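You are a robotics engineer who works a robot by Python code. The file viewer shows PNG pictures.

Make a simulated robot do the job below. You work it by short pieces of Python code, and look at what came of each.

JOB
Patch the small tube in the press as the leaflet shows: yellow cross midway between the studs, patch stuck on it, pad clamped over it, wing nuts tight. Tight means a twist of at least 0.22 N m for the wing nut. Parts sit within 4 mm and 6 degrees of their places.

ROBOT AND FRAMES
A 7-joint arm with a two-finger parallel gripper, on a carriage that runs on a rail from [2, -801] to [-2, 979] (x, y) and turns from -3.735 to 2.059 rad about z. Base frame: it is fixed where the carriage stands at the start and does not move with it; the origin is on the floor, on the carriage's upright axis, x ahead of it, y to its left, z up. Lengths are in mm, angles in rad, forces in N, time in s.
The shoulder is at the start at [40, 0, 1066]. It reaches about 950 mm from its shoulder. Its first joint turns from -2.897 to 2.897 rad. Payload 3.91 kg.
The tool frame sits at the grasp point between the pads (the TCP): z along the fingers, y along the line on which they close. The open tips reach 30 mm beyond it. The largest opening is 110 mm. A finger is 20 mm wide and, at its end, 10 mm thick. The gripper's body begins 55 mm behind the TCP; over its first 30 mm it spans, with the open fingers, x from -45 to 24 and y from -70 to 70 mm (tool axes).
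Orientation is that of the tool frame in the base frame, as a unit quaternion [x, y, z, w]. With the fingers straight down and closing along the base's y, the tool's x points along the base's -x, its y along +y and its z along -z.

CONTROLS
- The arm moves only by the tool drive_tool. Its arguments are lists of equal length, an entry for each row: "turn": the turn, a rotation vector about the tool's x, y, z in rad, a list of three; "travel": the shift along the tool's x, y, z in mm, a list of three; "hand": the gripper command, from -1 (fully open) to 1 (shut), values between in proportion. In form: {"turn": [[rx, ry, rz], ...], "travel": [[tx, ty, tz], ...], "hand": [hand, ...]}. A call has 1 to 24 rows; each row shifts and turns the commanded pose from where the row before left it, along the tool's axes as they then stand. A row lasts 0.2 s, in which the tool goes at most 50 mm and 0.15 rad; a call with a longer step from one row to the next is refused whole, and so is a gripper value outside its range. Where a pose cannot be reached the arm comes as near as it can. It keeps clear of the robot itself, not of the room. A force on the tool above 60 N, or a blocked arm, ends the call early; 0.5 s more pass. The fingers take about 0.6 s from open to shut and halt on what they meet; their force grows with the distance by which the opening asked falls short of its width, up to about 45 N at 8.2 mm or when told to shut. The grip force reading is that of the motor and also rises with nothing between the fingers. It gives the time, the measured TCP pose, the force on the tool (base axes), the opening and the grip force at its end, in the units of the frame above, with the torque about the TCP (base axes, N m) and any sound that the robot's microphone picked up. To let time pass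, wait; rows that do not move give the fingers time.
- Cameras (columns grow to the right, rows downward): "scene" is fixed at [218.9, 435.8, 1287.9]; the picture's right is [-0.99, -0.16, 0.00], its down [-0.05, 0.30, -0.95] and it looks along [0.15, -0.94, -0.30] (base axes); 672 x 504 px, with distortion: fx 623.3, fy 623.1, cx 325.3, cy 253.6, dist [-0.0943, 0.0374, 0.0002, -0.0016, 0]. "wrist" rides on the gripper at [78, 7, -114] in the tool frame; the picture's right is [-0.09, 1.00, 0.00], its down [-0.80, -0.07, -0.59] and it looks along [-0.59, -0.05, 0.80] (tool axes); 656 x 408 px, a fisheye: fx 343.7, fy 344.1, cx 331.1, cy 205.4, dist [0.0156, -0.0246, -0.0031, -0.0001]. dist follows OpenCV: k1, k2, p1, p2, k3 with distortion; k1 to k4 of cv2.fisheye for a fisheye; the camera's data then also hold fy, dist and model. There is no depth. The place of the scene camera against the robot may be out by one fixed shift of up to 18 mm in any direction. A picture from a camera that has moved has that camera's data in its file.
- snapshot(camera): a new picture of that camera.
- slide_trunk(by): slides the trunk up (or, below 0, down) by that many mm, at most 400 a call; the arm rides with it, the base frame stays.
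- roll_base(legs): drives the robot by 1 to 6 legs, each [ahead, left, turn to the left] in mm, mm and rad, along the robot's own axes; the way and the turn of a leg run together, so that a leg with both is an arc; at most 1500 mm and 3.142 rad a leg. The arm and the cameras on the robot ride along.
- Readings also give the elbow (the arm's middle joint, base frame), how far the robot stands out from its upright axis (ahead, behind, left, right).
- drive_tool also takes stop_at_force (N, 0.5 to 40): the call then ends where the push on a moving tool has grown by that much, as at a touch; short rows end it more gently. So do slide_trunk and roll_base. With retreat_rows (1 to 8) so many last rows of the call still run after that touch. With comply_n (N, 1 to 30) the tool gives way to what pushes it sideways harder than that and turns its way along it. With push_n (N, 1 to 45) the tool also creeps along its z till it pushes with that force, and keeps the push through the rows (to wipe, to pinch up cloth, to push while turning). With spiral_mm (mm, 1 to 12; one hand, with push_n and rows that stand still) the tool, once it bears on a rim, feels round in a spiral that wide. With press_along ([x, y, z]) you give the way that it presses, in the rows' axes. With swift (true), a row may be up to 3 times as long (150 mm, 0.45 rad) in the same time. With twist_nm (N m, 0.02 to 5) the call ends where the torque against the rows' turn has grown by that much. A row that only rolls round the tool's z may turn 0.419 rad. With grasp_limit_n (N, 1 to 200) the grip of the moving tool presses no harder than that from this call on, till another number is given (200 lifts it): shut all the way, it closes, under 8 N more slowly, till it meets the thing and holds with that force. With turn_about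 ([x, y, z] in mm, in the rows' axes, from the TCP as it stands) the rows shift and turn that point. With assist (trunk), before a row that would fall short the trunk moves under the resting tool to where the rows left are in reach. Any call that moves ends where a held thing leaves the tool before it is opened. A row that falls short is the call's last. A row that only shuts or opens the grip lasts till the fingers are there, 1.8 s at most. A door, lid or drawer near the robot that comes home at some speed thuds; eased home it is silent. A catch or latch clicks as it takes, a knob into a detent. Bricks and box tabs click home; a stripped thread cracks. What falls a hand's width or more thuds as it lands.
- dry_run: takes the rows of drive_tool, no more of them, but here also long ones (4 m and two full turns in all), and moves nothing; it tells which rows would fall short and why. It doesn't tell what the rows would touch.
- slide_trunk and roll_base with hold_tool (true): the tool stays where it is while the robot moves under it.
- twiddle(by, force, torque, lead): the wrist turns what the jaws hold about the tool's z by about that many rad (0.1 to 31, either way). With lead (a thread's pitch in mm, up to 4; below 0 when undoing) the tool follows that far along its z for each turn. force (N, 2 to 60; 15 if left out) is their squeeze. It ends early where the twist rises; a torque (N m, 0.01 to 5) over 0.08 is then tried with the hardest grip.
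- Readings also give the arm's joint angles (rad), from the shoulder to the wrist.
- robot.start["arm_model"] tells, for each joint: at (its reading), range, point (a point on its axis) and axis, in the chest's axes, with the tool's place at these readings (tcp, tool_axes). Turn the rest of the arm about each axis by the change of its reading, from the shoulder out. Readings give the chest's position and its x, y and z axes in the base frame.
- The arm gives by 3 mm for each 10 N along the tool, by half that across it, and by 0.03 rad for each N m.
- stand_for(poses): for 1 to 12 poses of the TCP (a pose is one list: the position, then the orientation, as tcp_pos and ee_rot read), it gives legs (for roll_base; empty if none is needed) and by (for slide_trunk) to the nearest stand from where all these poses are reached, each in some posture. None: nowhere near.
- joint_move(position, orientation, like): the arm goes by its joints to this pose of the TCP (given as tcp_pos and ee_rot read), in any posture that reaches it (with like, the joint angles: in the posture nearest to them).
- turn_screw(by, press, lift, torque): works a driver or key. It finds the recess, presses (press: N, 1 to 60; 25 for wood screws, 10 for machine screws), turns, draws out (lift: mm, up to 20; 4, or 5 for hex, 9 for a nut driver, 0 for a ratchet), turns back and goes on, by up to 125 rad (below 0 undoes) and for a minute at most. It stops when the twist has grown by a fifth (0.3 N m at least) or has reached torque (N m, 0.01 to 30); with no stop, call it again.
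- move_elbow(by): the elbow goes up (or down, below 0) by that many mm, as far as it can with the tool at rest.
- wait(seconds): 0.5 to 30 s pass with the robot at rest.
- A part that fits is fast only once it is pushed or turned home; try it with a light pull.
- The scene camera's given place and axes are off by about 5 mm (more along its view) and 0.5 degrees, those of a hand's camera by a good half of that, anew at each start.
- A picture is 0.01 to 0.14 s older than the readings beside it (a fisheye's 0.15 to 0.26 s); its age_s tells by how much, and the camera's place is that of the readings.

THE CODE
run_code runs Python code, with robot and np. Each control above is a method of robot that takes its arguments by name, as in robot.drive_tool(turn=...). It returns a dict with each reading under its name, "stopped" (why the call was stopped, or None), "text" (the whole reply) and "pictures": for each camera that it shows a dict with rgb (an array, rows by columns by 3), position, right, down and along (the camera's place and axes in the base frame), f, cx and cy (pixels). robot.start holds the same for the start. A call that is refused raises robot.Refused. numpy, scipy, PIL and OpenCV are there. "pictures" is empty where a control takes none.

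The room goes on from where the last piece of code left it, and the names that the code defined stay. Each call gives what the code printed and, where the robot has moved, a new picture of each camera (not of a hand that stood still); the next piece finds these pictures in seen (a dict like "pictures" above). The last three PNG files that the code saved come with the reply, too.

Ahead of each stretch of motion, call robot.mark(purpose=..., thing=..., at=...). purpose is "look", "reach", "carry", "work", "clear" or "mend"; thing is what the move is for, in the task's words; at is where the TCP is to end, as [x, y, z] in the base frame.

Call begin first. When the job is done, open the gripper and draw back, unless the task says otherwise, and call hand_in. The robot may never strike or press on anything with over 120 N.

Request:
begin()

```text
The code runs in /workdir/runs/start0.
t: 0.0
tcp_pos: [50.3, -425.8, 1222.1]
ee_rot: [0.0, 1.0, 0.0, 0.0]
wrist_force: [-0.7, 0.6, 0.5]
wrist_torque: [0.03, -0.01, -0.03]
opening: 110.1
gripper_force: 0.1
joint angles: [0.78, 0.098, -0.831, 1.649, 0.073, 1.428, -1.618]
elbow: [66.3, -63.8, 1440.1]
trunk travel left (down, up): [-511.0, 79.0]
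robot x, y, heading: [-1.2, -1.8, 0.001]
stands out: [209.0, 209.0, 1190.0, 1011.0]
chest position: [0.3, 0.8, 1065.7]
chest axes: [[1.0, 0.0, 0.0], [0.0, 1.0, 0.0], [0.0, 0.0, 1.0]]
at 0 s; pictures: scene, wrist
```

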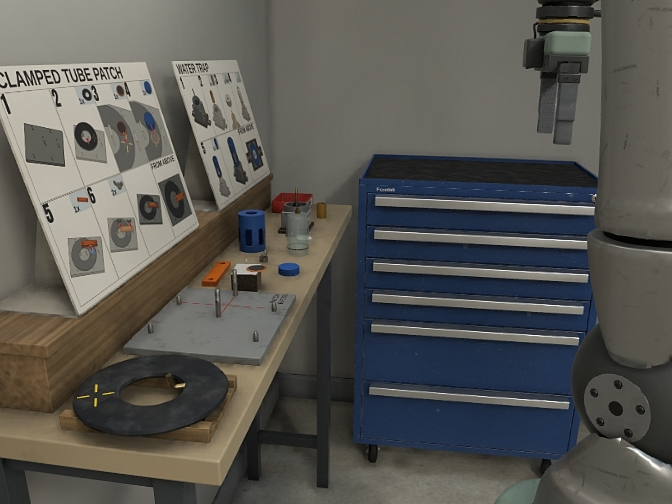

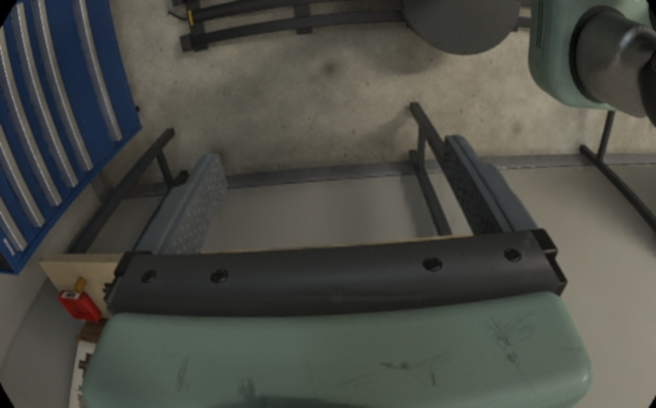

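```python
import cv2, json
from PIL import Image
print(robot.start.keys())
for k,v in robot.start.items():
    if k not in('pictures','text'): print(k,v)
p=robot.start['pictures']
for c in p:
    print(c,{k:v for k,v in p[c].items() if k!='rgb'})
im=p['scene']['rgb']
def crop(im,x0,y0,x1,y1,s,name):
    Image.fromarray(im[y0:y1,x0:x1]).resize(((x1-x0)*s,(y1-y0)*s),Image.LANCZOS).save(name)
crop(im,0,50,210,320,5,'a.png')
crop(im,50,230,330,450,5,'b.png')
```

```text
dict_keys(['stopped', 'text', 't', 'tcp_pos', 'ee_rot', 'wrist_force', 'wrist_torque', 'opening', 'gripper_force', 'joint angles', 'elbow', 'trunk travel left (down, up)', 'robot x, y, heading', 'stands out', 'chest position', 'chest axes', 'pictures', 'arm_model'])
stopped None
t 0.0
tcp_pos [50.3, -425.8, 1222.1]
ee_rot [0.0, 1.0, 0.0, 0.0]
wrist_force [-0.7, 0.6, 0.5]
wrist_torque [0.03, -0.01, -0.03]
opening 110.1
gripper_force 0.1
joint angles [0.78, 0.098, -0.831, 1.649, 0.073, 1.428, -1.618]
elbow [66.3, -63.8, 1440.1]
trunk travel left (down, up) [-511.0, 79.0]
robot x, y, heading [-1.2, -1.8, 0.001]
stands out [209.0, 209.0, 1190.0, 1011.0]
chest position [0.3, 0.8, 1065.7]
chest axes [[1.0, 0.0, 0.0], [0.0, 1.0, 0.0], [0.0, 0.0, 1.0]]
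arm_model {'at': [0.77946, 0.09861, -0.83078, 1.64846, 0.07348, 1.42681, -1.61844], 'range': [[-2.86234, 2.86234], [-1.46608, 2.05949], [-2.56563, 2.56563], [0.03491, 2.56563], [-2.86234, 2.86234], [-2.00713, 2.00713], [-3.00197, 3.00197]], 'point': [[40.0, 0.0, -160.0], [40.0, 0.0, 0.0], [48.0, -7.9, 113.4], [65.0, -64.0, 375.6], [62.1, -183.4, 396.4], [50.6, -425.4, 361.3], [50.6, -425.4, 291.3]], 'axis': [[0.0, 0.0, -1.0], [0.7029, 0.7113, 0.0], [0.07, -0.0692, 0.9951], [0.9967, -0.0369, -0.0727], [-0.047, -0.9885, -0.1434], [0.9989, -0.0475, 0.0], [0.0, 0.0, -1.0]], 'slides': [False, False, False, False, False, False, False], 'tcp': [50.6, -425.4, 156.3], 'tool_axes': [[-1.0, -0.0001, 0.0], [-0.0001, 1.0, 0.0], [0.0, 0.0, -1.0]]}
scene {'position': array([ 218.9,  435.8, 1287.9]), 'right': array([-0.9871, -0.16  ,  0.    ]), 'down': array([-0.0481,  0.2967, -0.9538]), 'along': array([ 0.1526, -0.9415, -0.3005]), 'f': 623.3, 'cx': 325.3, 'cy': 253.6, 'fy': 623.1, 'dist': array([-0.0943,  0.0374,  0.0002, -0.0016,  0.    ]), 'model': 'radial', 'age_s': 0.068}
wrist {'position': array([ -28.1, -420. , 1335.2]), 'right': array([ 0.0876,  0.9961, -0.0014]), 'down': array([ 0.8019, -0.0697,  0.5935]), 'along': array([ 0.5911, -0.0532, -0.8049]), 'f': 343.7, 'cx': 331.1, 'cy': 205.4, 'fy': 344.1, 'dist': array([ 0.0156, -0.0246, -0.0031, -0.0001]), 'model': 'fisheye', 'age_s': 0.181}
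at 0 s; pictures: a.png, b.png
```

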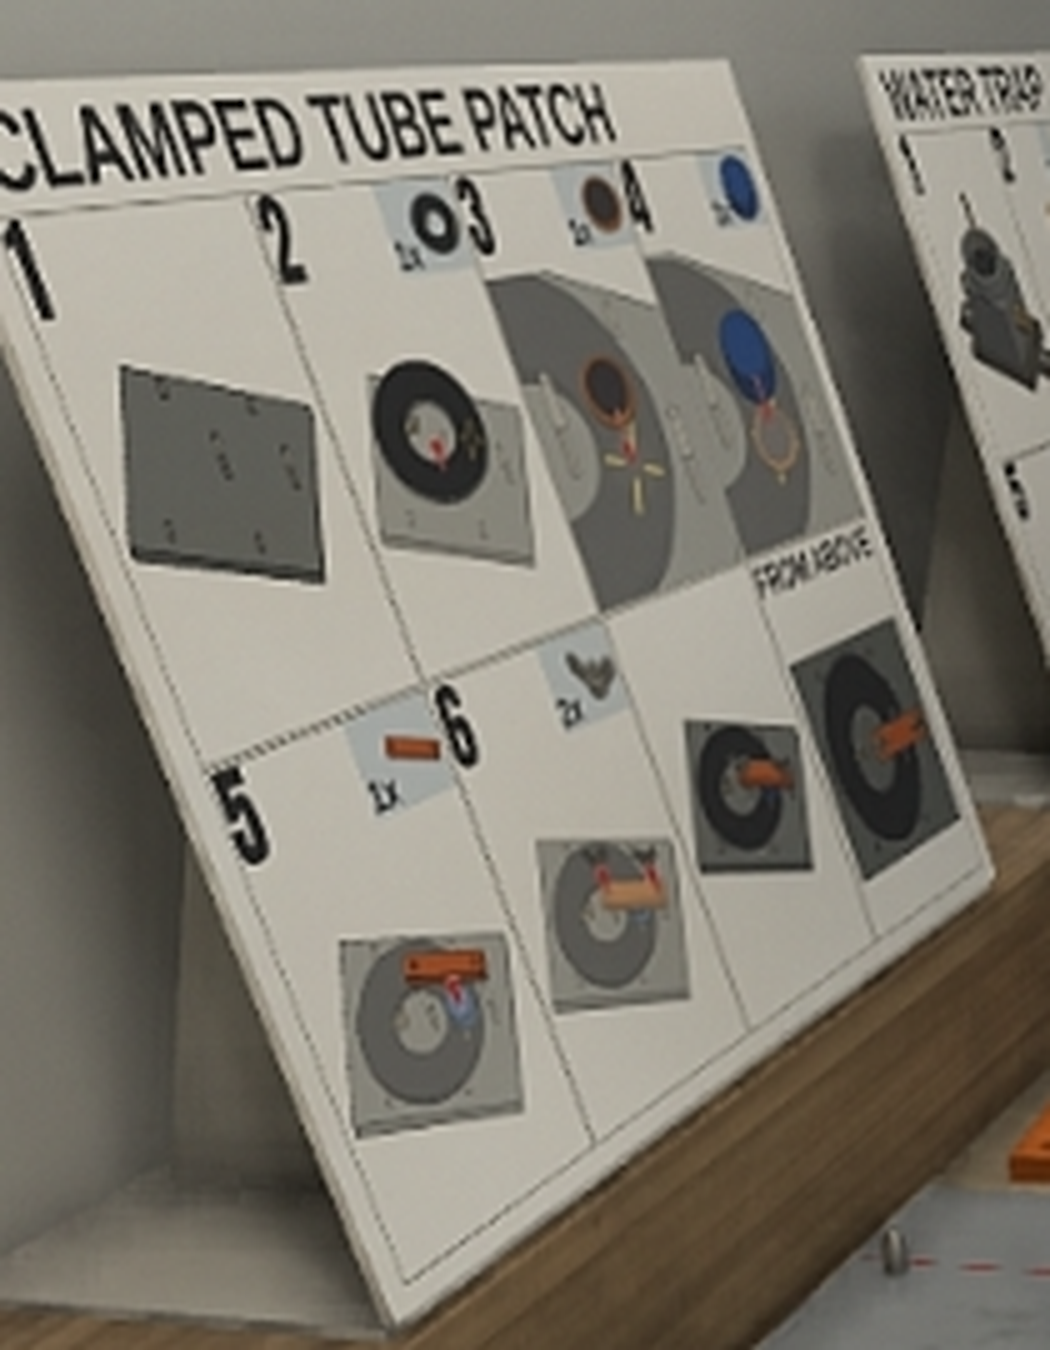

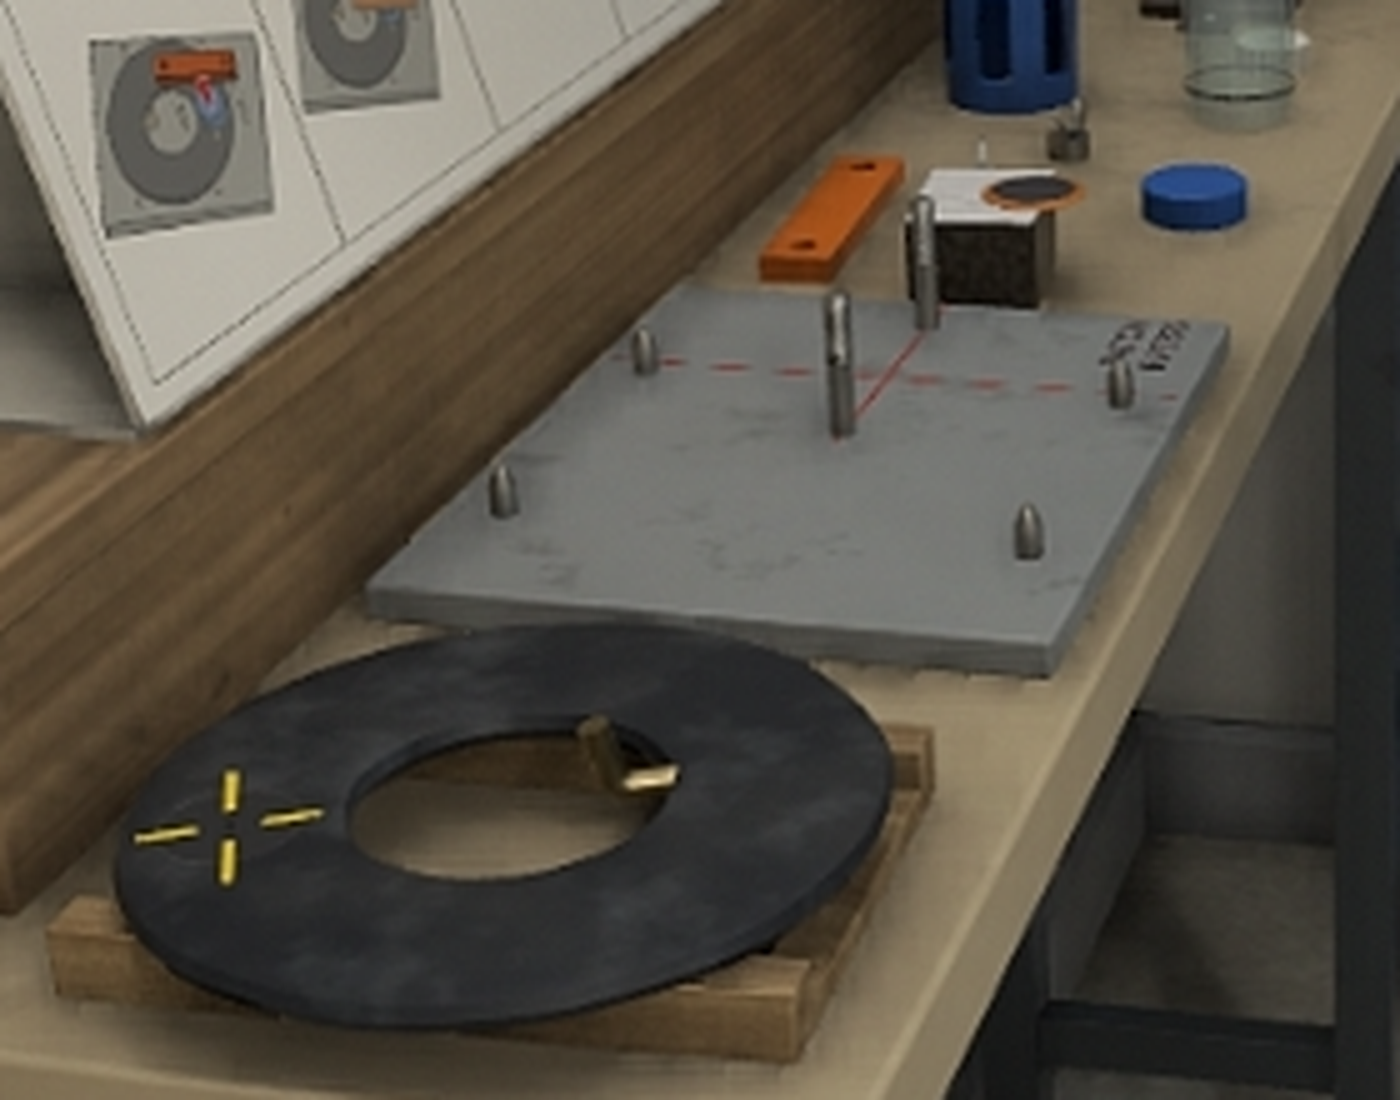

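```python
from scipy.spatial.transform import Rotation as Rot
np.set_printoptions(precision=2,suppress=True)
def KD(c):
    return np.array([[c['f'],0,c['cx']],[0,c['fy'],c['cy']],[0,0,1.]]),np.array(c['dist'],float)
def RC(c): return np.array([c['right'],c['down'],c['along']]).T
def ray(c,u,v):
    K,D=KD(c); pt=np.array([[[u,v]]],float)
    n=(cv2.fisheye.undistortPoints(pt,K,D) if c['model']=='fisheye' else cv2.undistortPoints(pt,K,D))[0,0]
    d=RC(c)@np.array([n[0],n[1],1]); return d/np.linalg.norm(d)
def onz(c,u,v,z):
    d=ray(c,u,v); o=np.array(c['position']); return o+d*(z-o[2])/d[2]
def proj(c,P):
    P=np.atleast_2d(np.array(P,float)); K,D=KD(c)
    Q=(P-c['position'])@RC(c)
    if c['model']=='fisheye': r=cv2.fisheye.projectPoints(Q[None],np.zeros(3),np.zeros(3),K,D)[0]
    else: r=cv2.projectPoints(Q,np.zeros(3),np.zeros(3),K,D)[0]
    return r.reshape(-1,2)
def tri(obs):
    A=np.zeros((3,3));b=np.zeros(3)
    for c,u,v in obs:
        d=ray(c,u,v);M=np.eye(3)-np.outer(d,d);A+=M;b+=M@np.array(c['position'])
    P=np.linalg.solve(A,b)
    return P,[ (proj(c,P)[0]-[u,v]).round(1) for c,u,v in obs]
def snap(cam,n=6):
    ps=[robot.snapshot(camera=cam)['pictures'][cam] for i in range(n)]
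    c=dict(ps[-1]); c['rgb']=np.mean([q['rgb'] for q in ps],0).round().astype(np.uint8); return c
def crop(im,x0,y0,x1,y1,s,name,gamma=1.0,pts=None,step=10):
    if isinstance(im,dict): im=im['rgb']
    a=im[y0:y1,x0:x1]
    a=(255*(a/255.)**gamma).astype(np.uint8)
    a=cv2.resize(a,None,fx=s,fy=s,interpolation=cv2.INTER_CUBIC)
    for x in range((x0//step+1)*step,x1,step):
        X=int((x-x0+.5)*s); cv2.line(a,(X,0),(X,8),(0,255,0),1); cv2.putText(a,str(x),(X-12,20),0,.38,(0,255,0),1)
    for y in range((y0//step+1)*step,y1,step):
        Y=int((y-y0+.5)*s); cv2.line(a,(0,Y),(8,Y),(0,255,0),1); cv2.putText(a,str(y),(10,Y+4),0,.38,(0,255,0),1)
    if pts is not None:
        for u,v in pts: cv2.circle(a,(int((u-x0+.5)*s),int((v-y0+.5)*s)),2,(255,0,255),-1)
    Image.fromarray(a).save(name)
S0=snap('scene',10); W0=snap('wrist',4)
crop(S0,190,235,310,325,10,'a.png',0.8)
crop(W0,20,235,130,345,8,'b.png',0.8)
crop(S0,230,180,370,270,8,'c.png',0.8)
print(tri([(S0,351,205.5),(W0,40,261)]))
print(tri([(S0,322,204),(W0,79,288)]))
```

```text
(array([  413.18, -1220.98,   896.79]), [array([1. , 1.5]), array([-0.2,  1.9])])
(array([  468.57, -1073.04,   931.4 ]), [array([1.3, 2. ]), array([-0.3,  2.5])])
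at 0 s; pictures: a.png, b.png, c.png
```

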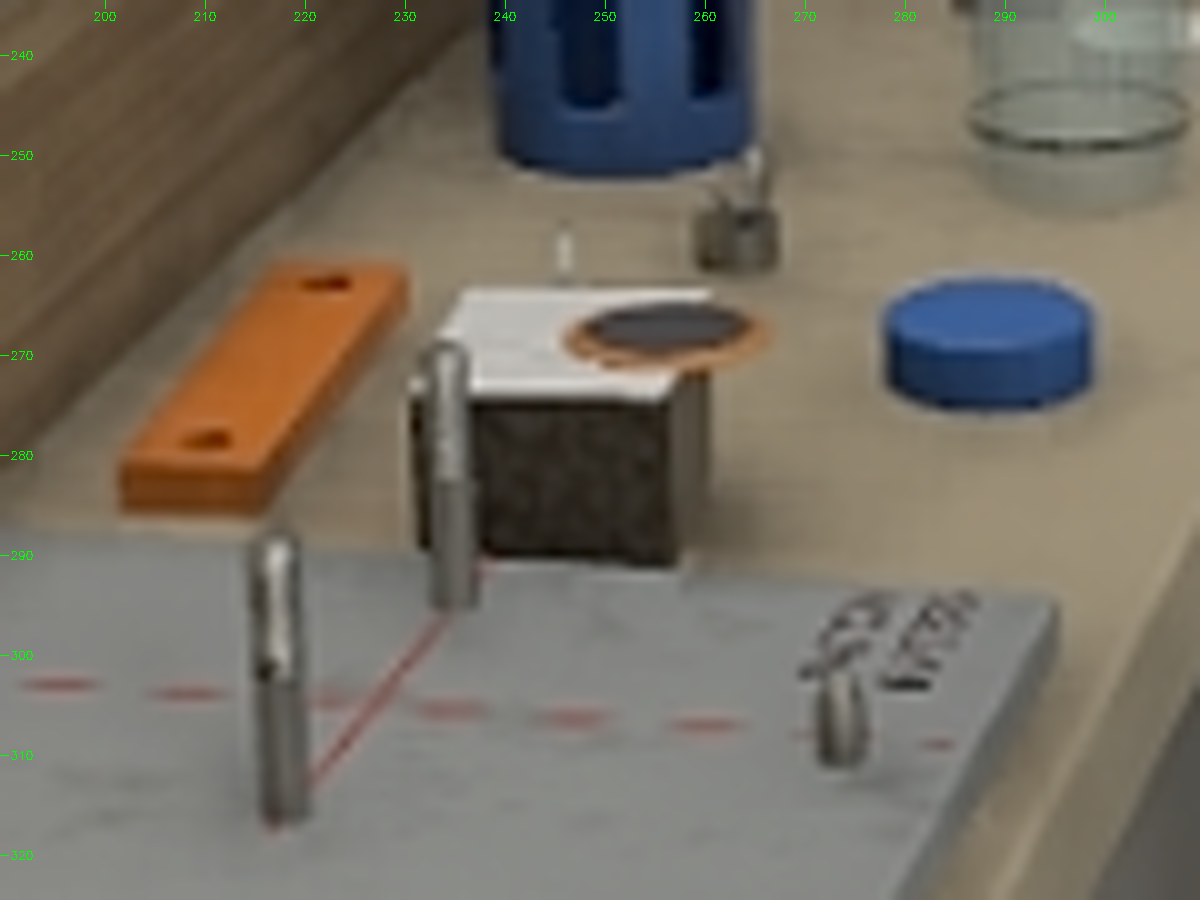

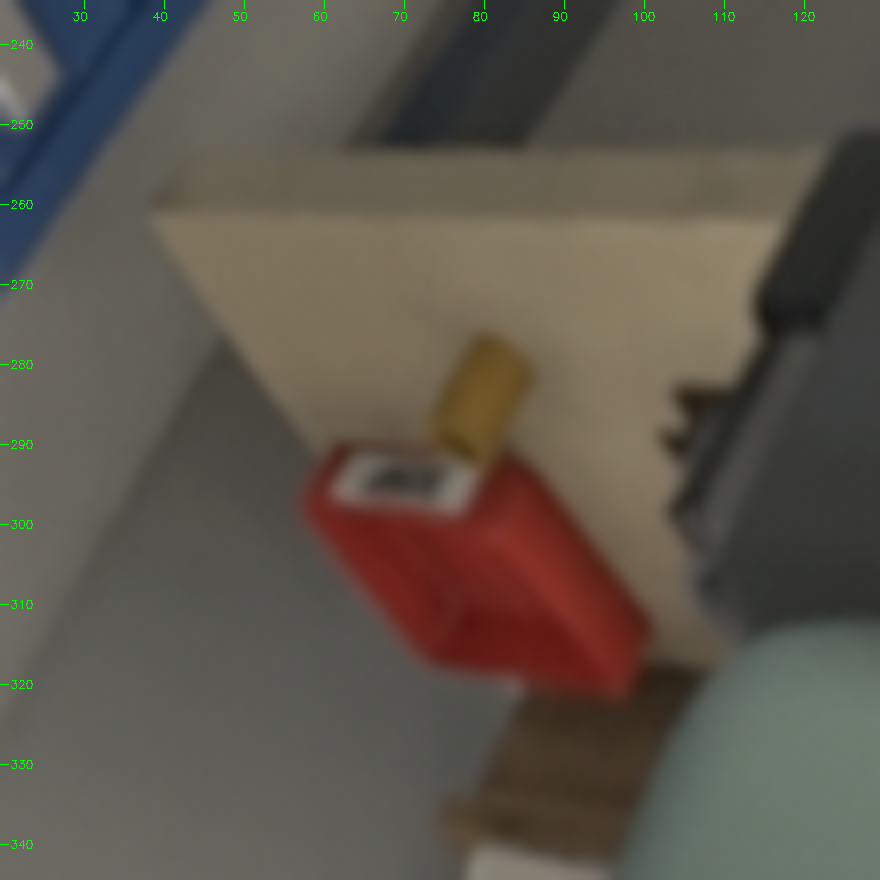

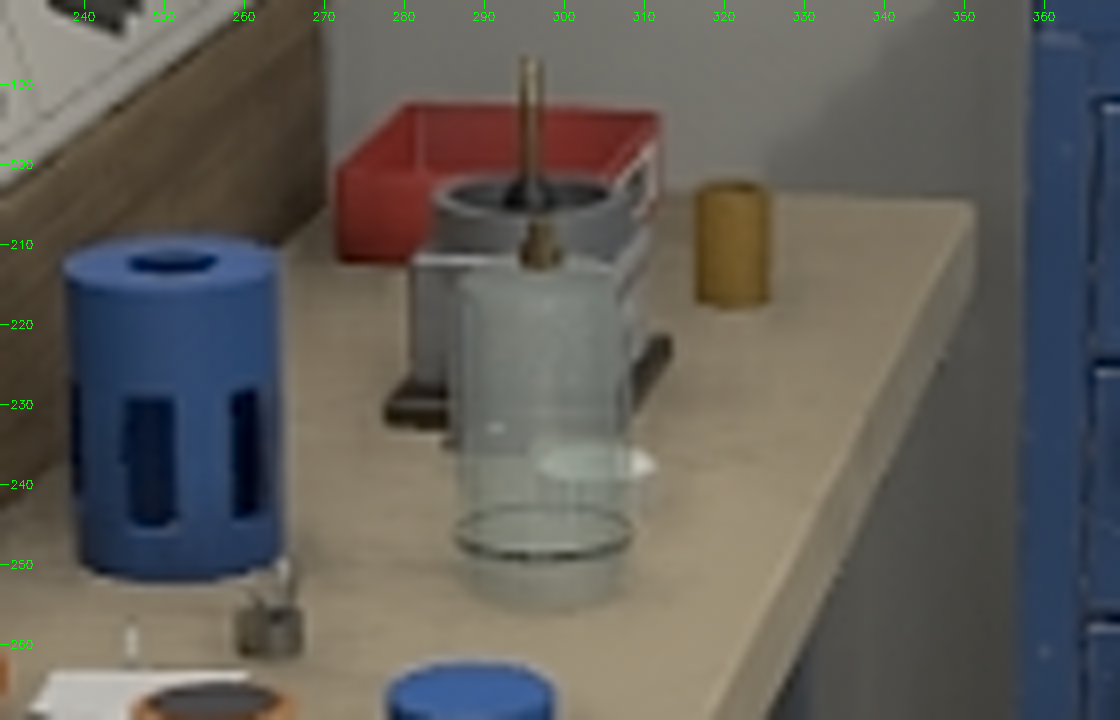

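```python
ZT=900
for n,(u,v,z) in dict(tblcorner=(220,460,ZT),far=(351,205.5,ZT),plateNL=(123,347,ZT+12),plateNR=(260,358,ZT+12),plateFR=(295,295,ZT+12),plateFL=(186,287,ZT+12),
  stud1=(218,316,ZT+12),stud2=(235,295,ZT+12),pinNL=(150.5,332.5,ZT+12),pinNR=(255.5,341,ZT+12),pinFL=(178.5,304,ZT+12),pinFR=(273.7,310.5,ZT+12),
  cross=(95.5,395,ZT+25),tubeC=(152,390,ZT+25),tubeL=(73,403,ZT+25),tubeR=(228,383,ZT+25),tubeN=(135,433,ZT+25),tubeF=(165,355,ZT+25),holeL=(119,393,ZT+25),holeR=(185,387,ZT+25),valve=(172,385,ZT+25),
  pad=(288.5,266,ZT+12),patch=(256,268,ZT+32),bar1=(210,278.4,ZT+10),bar2=(222,263,ZT+10),nut=(263,260.5,ZT),ledge=(50,411,ZT),ledge2=(232,237,ZT)).items():
    print(n,onz(S0,u,v,z))
crop(S0,55,340,245,445,7,'a.png',0.6)
# leaflet rectified
src=np.float32([[-12,68],[146,62],[198.5,226],[78,315]]); dst=np.float32([[0,0],[1400,0],[1400,1000],[0,1000]])
Image.fromarray(cv2.warpPerspective(S0['rgb'],cv2.getPerspectiveTransform(src,dst),(1400,1000),flags=cv2.INTER_CUBIC)).save('b.png')
```

```text
tblcorner [409.67 -73.74 900.  ]
far [  416.55 -1224.93   900.  ]
plateNL [ 615.01 -277.28  912.  ]
plateNR [ 421.36 -277.81  912.  ]
plateFR [ 422.81 -508.34  912.  ]
plateFL [ 615.77 -514.7   912.  ]
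stud1 [ 520.68 -402.75  912.  ]
stud2 [ 521.11 -492.14  912.  ]
pinNL [ 597.56 -328.5   912.  ]
pinNR [ 440.84 -326.87  912.  ]
pinFL [ 598.99 -438.79  912.  ]
pinFR [ 441.89 -437.91  912.  ]
cross [ 575.21 -131.4   925.  ]
tubeC [ 516.26 -153.78  925.  ]
tubeL [ 591.37 -110.63  925.  ]
tubeR [ 434.9  -184.73  925.  ]
tubeN [497.18 -68.76 925.  ]
tubeF [ 536.91 -240.46  925.  ]
holeL [ 550.77 -140.52  925.  ]
holeR [ 481.26 -167.09  925.  ]
valve [ 497.98 -168.83  925.  ]
pad [ 465.9  -653.89  912.  ]
patch [ 507.22 -575.81  932.  ]
bar1 [ 591.4  -568.77  910.  ]
bar2 [ 597.81 -656.75  910.  ]
nut [ 531.62 -714.2   900.  ]
ledge [ 634.17 -126.84  900.  ]
ledge2 [ 644.61 -869.37  900.  ]
at 0 s; pictures: a.png, b.png
```

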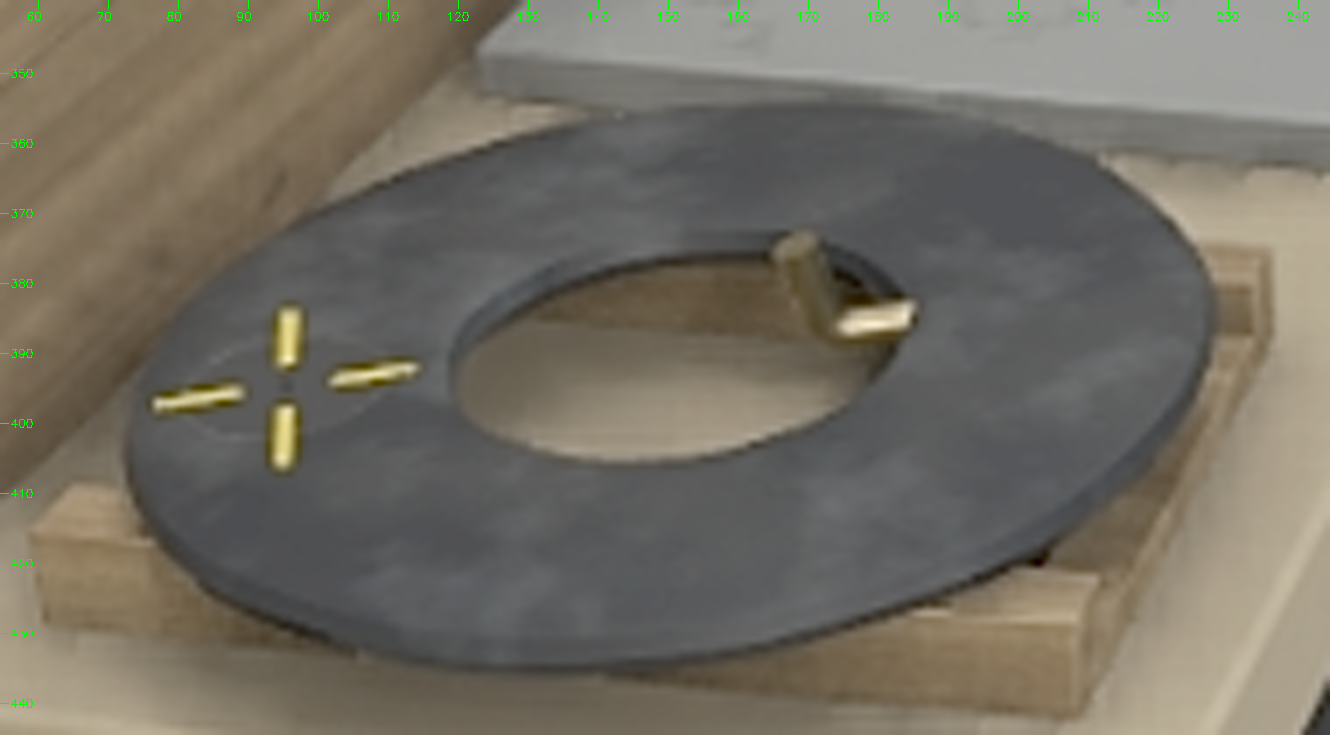

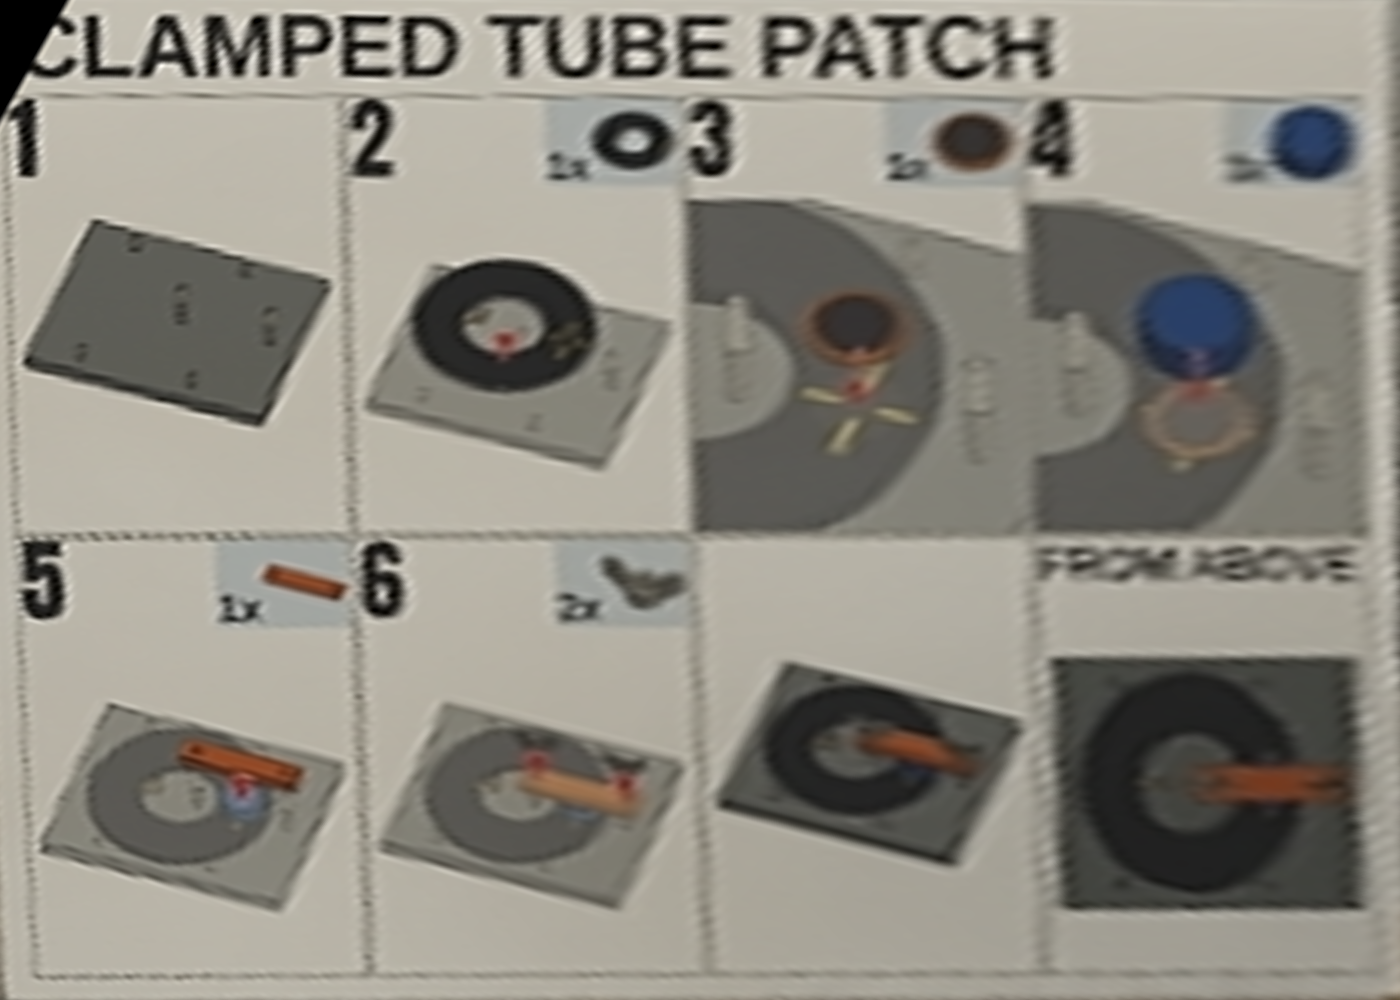

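```python
print('wheel',onz(S0,373,462,0),onz(S0,546,474,0))
print('cab top corner',tri([(S0,360,179),(W0,14,273)]))
def Ryaw(deg,tilt=0):
    return Rot.from_euler('z',deg,degrees=True)*Rot.from_quat([0,1,0,0])*Rot.from_euler('y',tilt,degrees=True)
def pose(p,R): return list(map(float,p))+list(map(float,R.as_quat()))
r=robot.stand_for(poses=[pose([538,-212,950],Ryaw(21)),pose([458,-384,945],Ryaw(-90)),pose([530,-714,935],Ryaw(0)),pose([595,-612,935],Ryaw(-90)),pose([560,-690,935],Ryaw(-90))])
print(r['text'])
AM=robot.start['arm_model']
def fk(q):
    T=np.eye(4)
    for i in range(7):
        a=np.array(AM['axis'][i]);a/=np.linalg.norm(a);p=np.array(AM['point'][i])
        R=Rot.from_rotvec(a*(q[i]-AM['at'][i])).as_matrix()
        M=np.eye(4);M[:3,:3]=R;M[:3,3]=p-R@p;T=T@M
    return T[:3,:3]@AM['tcp']+T[:3,3],T[:3,:3]@np.array(AM['tool_axes']).T
def onx(c,u,v,x):
    d=ray(c,u,v); o=np.array(c['position']); return o+d*(x-o[0])/d[0]
print('ledge top',onx(S0,45,347,635),'leaflet',onx(S0,78,315,640),onx(S0,198.5,226,643))
```

```text
wheel [  342.46 -1328.78     0.  ] [ -225.92 -1343.26     0.  ]
cab top corner (array([  397.24, -1284.78,   960.11]), [array([0.7, 1.1]), array([-0.2,  1.3])])
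legs: [[1.1, -447.7, 0.0]]
by: 0.0
ledge top [ 635.   -137.69  977.03] leaflet [ 640.   -219.52  981.9 ] [ 643.   -662.11  980.57]
at 0 s; pictures: scene, wrist
```

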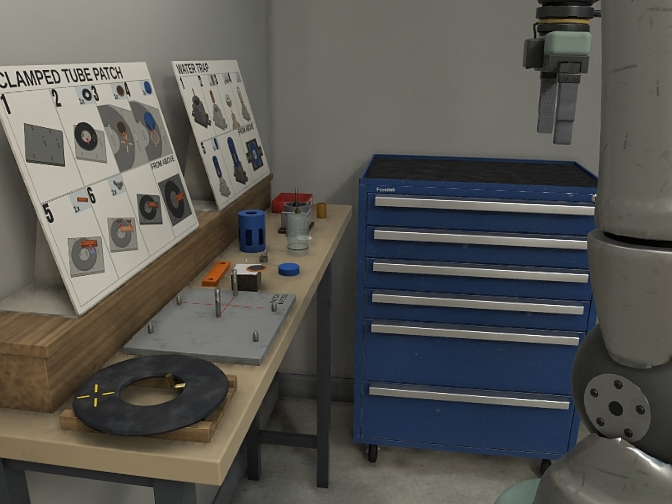

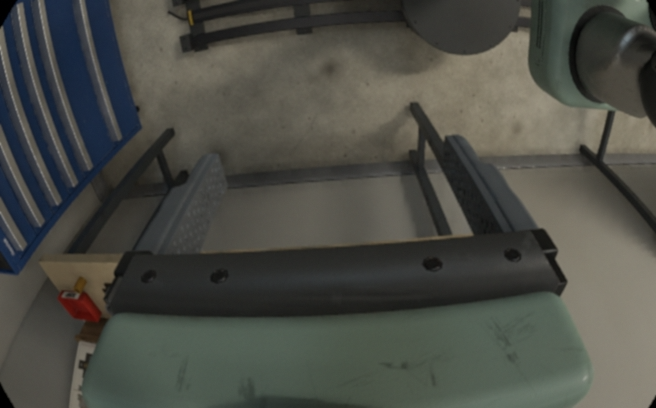

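```python
from scipy.spatial.transform import Slerp
from scipy.interpolate import CubicSpline, PchipInterpolator
ST={'r':robot.start,'hand':-1.0}
def upd(r,show=True):
    ST['r']=r
    if show:
        R=Rot.from_quat(r['ee_rot']); M=R.as_matrix()
        print('t',r['t'],'stop',r['stopped'],'p',r['tcp_pos'],'yaw %.1f'%np.degrees(np.arctan2(-M[0,1],M[1,1])),'z',M[:,2].round(3).tolist(),'F',r['wrist_force'],'T',r['wrist_torque'],'open',r['opening'],'gf',r['gripper_force'])
    return r
def cur(): return np.array(ST['r']['tcp_pos'],float),Rot.from_quat(ST['r']['ee_rot'])
def hw(w): return float(np.clip(1-2*w/110.,-1,1))
def rows_from(poses,hands,start=None):
    p,R=start if start else cur()
    T=[];V=[]
    for q,Q in poses:
        T.append((R.inv()*Q).as_rotvec().tolist()); V.append(R.inv().apply(np.array(q,float)-p).tolist()); p,R=np.array(q,float),Q
    return dict(turn=T,travel=V,hand=[float(h) for h in hands])
def plan(way,hand=None,step=40,rstep=0.13,start=None,nmin=1):
    # smooth path through waypoints [(p,R),...]
    p0,R0=start if start else cur()
    P=np.array([p0]+[w[0] for w in way],float); Rs=Rot.concatenate([R0]+[w[1] for w in way])
    d=[max(np.linalg.norm(P[i+1]-P[i])/step,(Rs[i].inv()*Rs[i+1]).magnitude()/rstep,1e-3) for i in range(len(way))]
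    s=np.r_[0,np.cumsum(d)]; f=PchipInterpolator(s,P); sl=Slerp(s,Rs)
    n=max(nmin,int(np.ceil(s[-1])))
    while True:
        ts=np.linspace(0,s[-1],n+1); pp=f(ts)
        if np.linalg.norm(np.diff(pp,axis=0),axis=1).max()<49: break
        n+=1
    poses=[(pp[i],sl(min(ts[i],s[-1]))) for i in range(1,n+1)]
    h=ST['hand'] if hand is None else hand
    return rows_from(poses,[h]*n,(p0,R0))
def go(way,hand=None,step=40,rstep=0.13,nmin=1,start=None,**kw):
    rows=plan(way,hand,step,rstep,start,nmin)
    assert len(rows['hand'])<=24,len(rows['hand'])
    r=robot.drive_tool(**rows,**kw); ST['hand']=rows['hand'][-1]; ST['aim']=(np.array(way[-1][0],float),way[-1][1])
    return upd(r)
robot.mark(purpose='reach',thing='small tube',at=[50,-876,1222])
r=upd(robot.roll_base(legs=[[0,-450,0]]));print(r['text'])
rows=plan([([300,-770,1170],Ryaw(0)),([470,-560,1080],Ryaw(0))])
print(len(rows['hand']),robot.dry_run(**rows)['text'])
```

```text
t 2.8 stop None p [51.5, -869.0, 1222.0] yaw -0.0 z [0.0, 0.0, -1.0] F [0.3, -0.4, 0.1] T [0.01, 0.0, 0.01] open 110.1 gf 0.1
t: 2.8
tcp_pos: [51.5, -869.0, 1222.0]
ee_rot: [0.0, 1.0, 0.0, 0.0]
wrist_force: [0.3, -0.4, 0.1]
wrist_torque: [0.01, 0.0, 0.01]
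opening: 110.1
gripper_force: 0.1
joint angles: [0.78, 0.099, -0.831, 1.648, 0.073, 1.428, -1.618]
elbow: [68.8, -508.2, 1442.1]
trunk travel left (down, up): [-511.0, 79.0]
robot x, y, heading: [-0.9, -446.0, 0.001]
stands out: [209.0, 209.0, 1634.0, 567.0]
chest position: [0.8, -444.2, 1066.0]
chest axes: [[1.0, 0.0, 0.0], [0.0, 1.0, -0.0001], [0.0, 0.0001, 1.0]]
14 every row is in reach
at 3 s; pictures: scene, wrist
```

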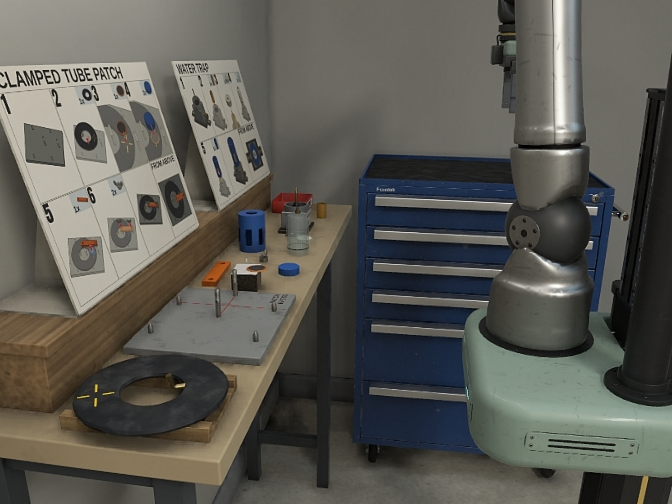

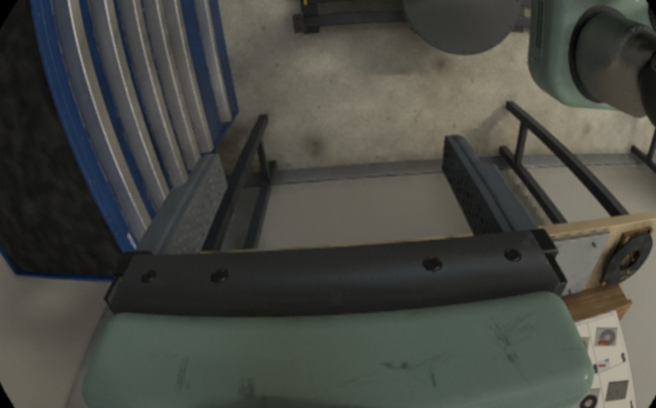

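```python
robot.mark(purpose='reach',thing='small tube',at=[538,-212,950])
go([([300,-790,1160],Ryaw(0)),([485,-600,1045],Ryaw(0))],step=45)
W1=snap('wrist'); S1=snap('scene')
print(ST['r']['joint angles'])
crop(W1,130,0,560,260,3,'a.png',0.8,step=20)
```

```text
t 5.9 stop None p [485.4, -601.4, 1046.2] yaw -0.1 z [-0.002, -0.002, -1.0] F [0.7, -0.1, 0.0] T [-0.02, 0.0, 0.05] open 110.1 gf 0.2
[0.065, 0.319, -0.328, 1.847, 0.119, 0.995, -0.442]
at 6 s; pictures: scene, wrist, a.png
```

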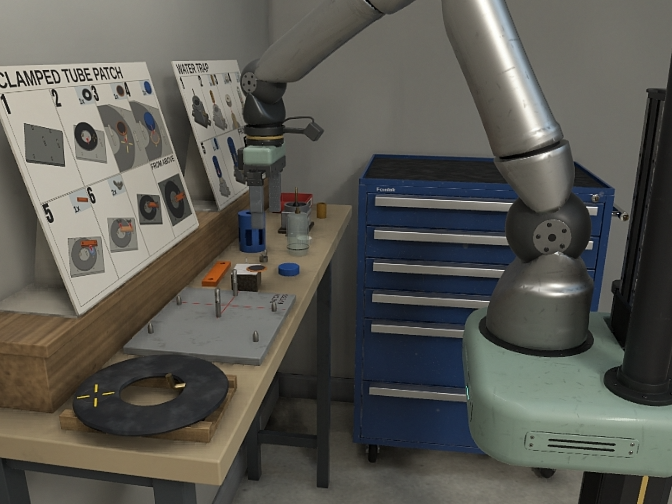

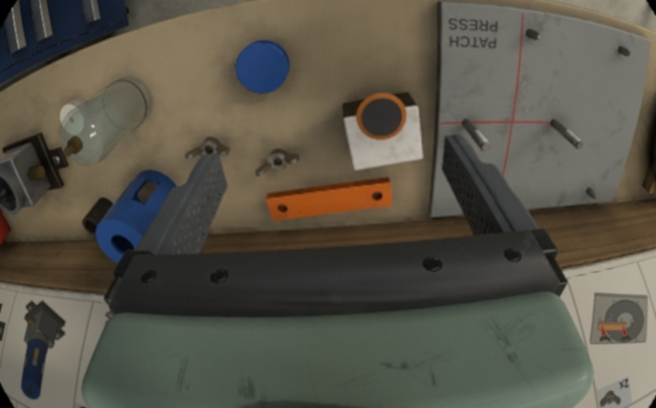

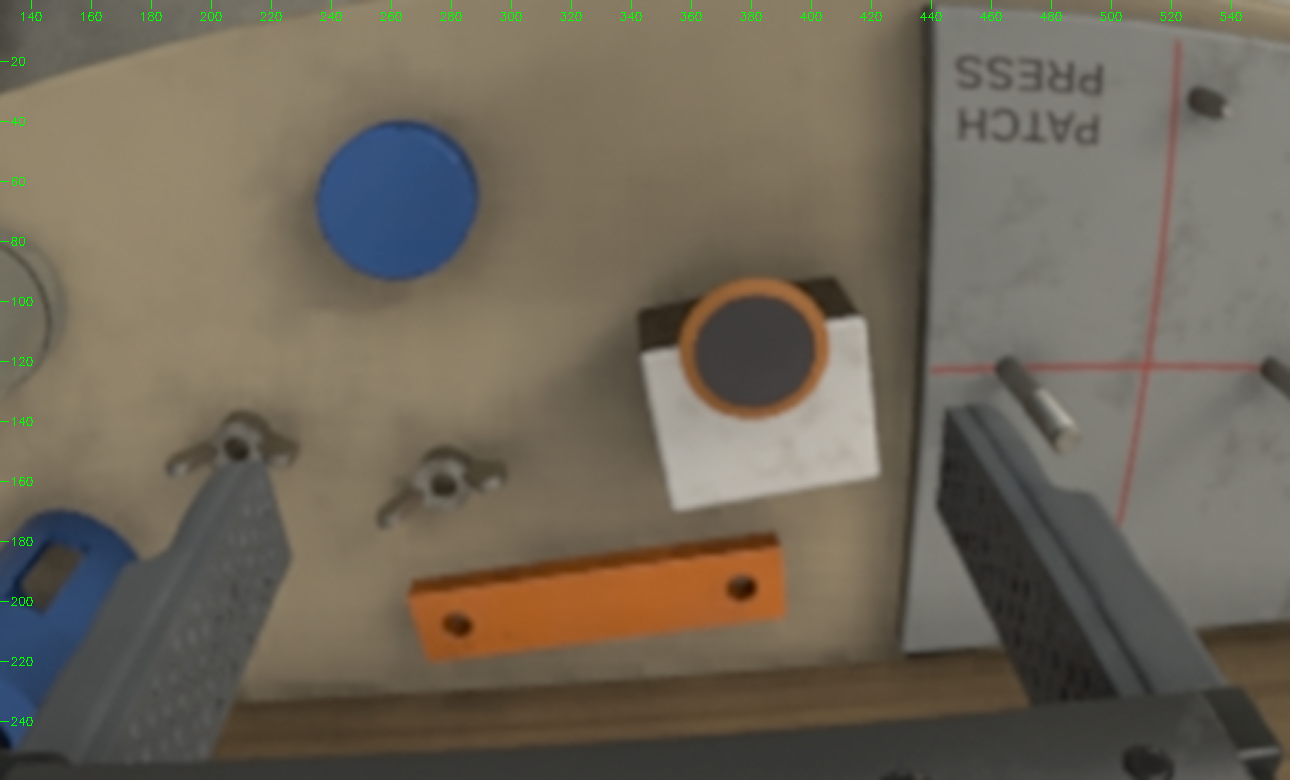

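```python
go([([505,-440,1035],Ryaw(8))],step=45)
W2=snap('wrist'); S2=snap('scene')
crop(W2,130,0,560,260,3,'a.png',0.8,step=20)
```

```text
t 7.2 stop None p [504.6, -441.5, 1034.7] yaw 8.1 z [-0.002, -0.0, -1.0] F [-1.1, -0.4, 0.1] T [-0.03, 0.01, -0.03] open 110.1 gf 0.1
at 7 s; pictures: scene, wrist, a.png
```

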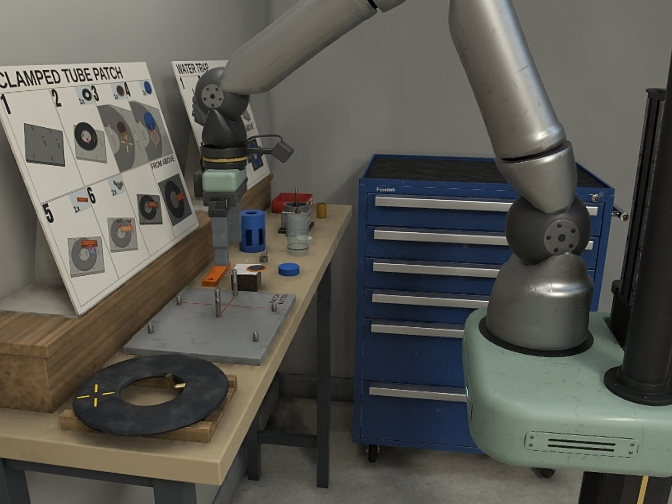

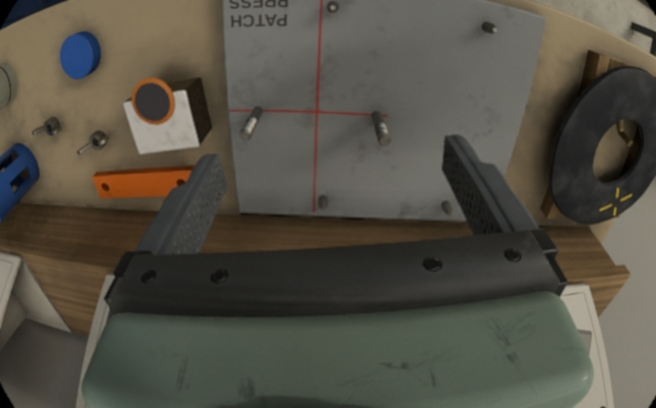

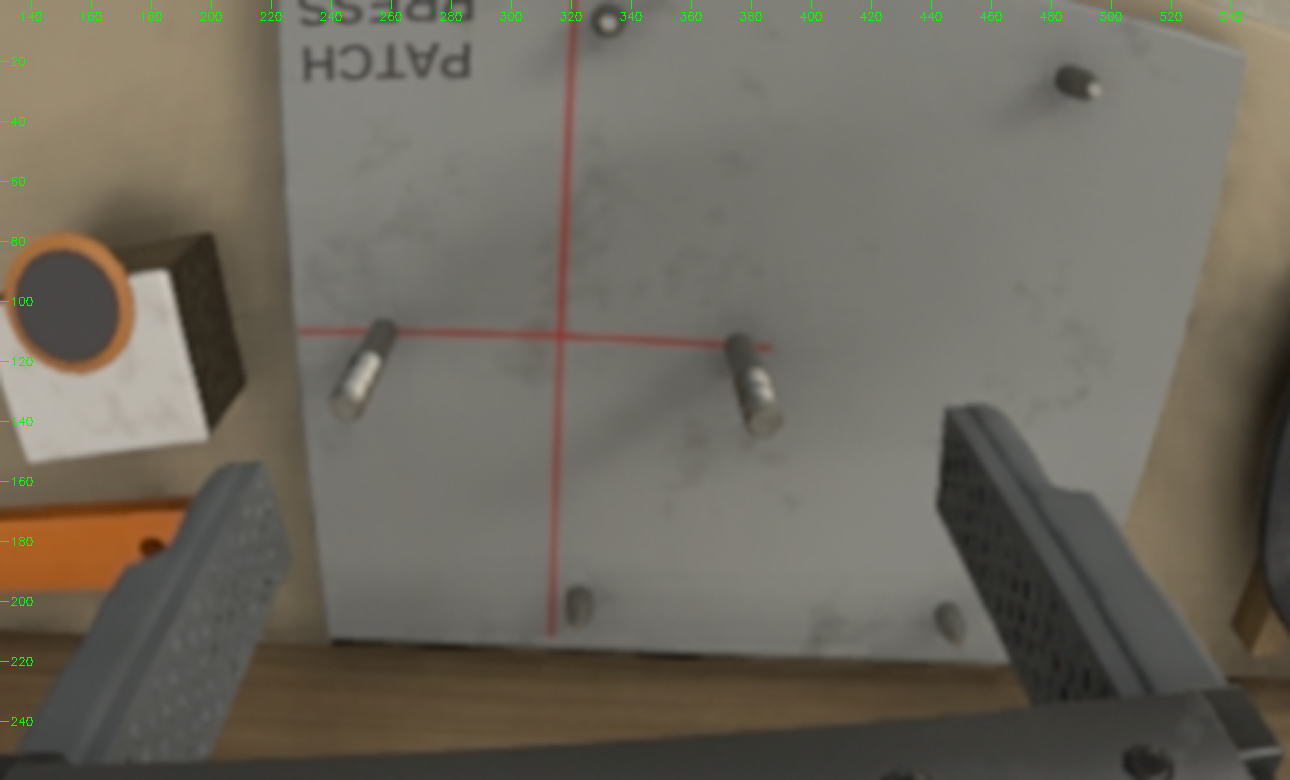

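```python
go([([515,-221,1025],Ryaw(21))],hand=hw(76),step=45)
W3=snap('wrist'); S3=snap('scene'); r3=ST['r']
crop(W3,200,0,630,260,3,'a.png',0.7,step=20)
print(tri([(W1,512,121.5),(W2,316,111.3)]))
print(tri([(W1,512,121.5),(W2,316,111.3),(S0,227.5,305)]))
```

```text
t 8.7 stop None p [514.2, -219.6, 1025.9] yaw 20.7 z [0.002, -0.002, -1.0] F [-0.7, -0.1, 0.7] T [0.01, 0.03, 0.0] open 76.0 gf 0.1
(array([ 515.78, -451.75,  910.07]), [array([-0. ,  0.2]), array([ 0. , -0.2])])
(array([ 517.78, -451.17,  909.6 ]), [array([-0. ,  2.1]), array([0.8, 2.2]), array([2. , 0.7])])
at 9 s; pictures: scene, wrist, a.png
```

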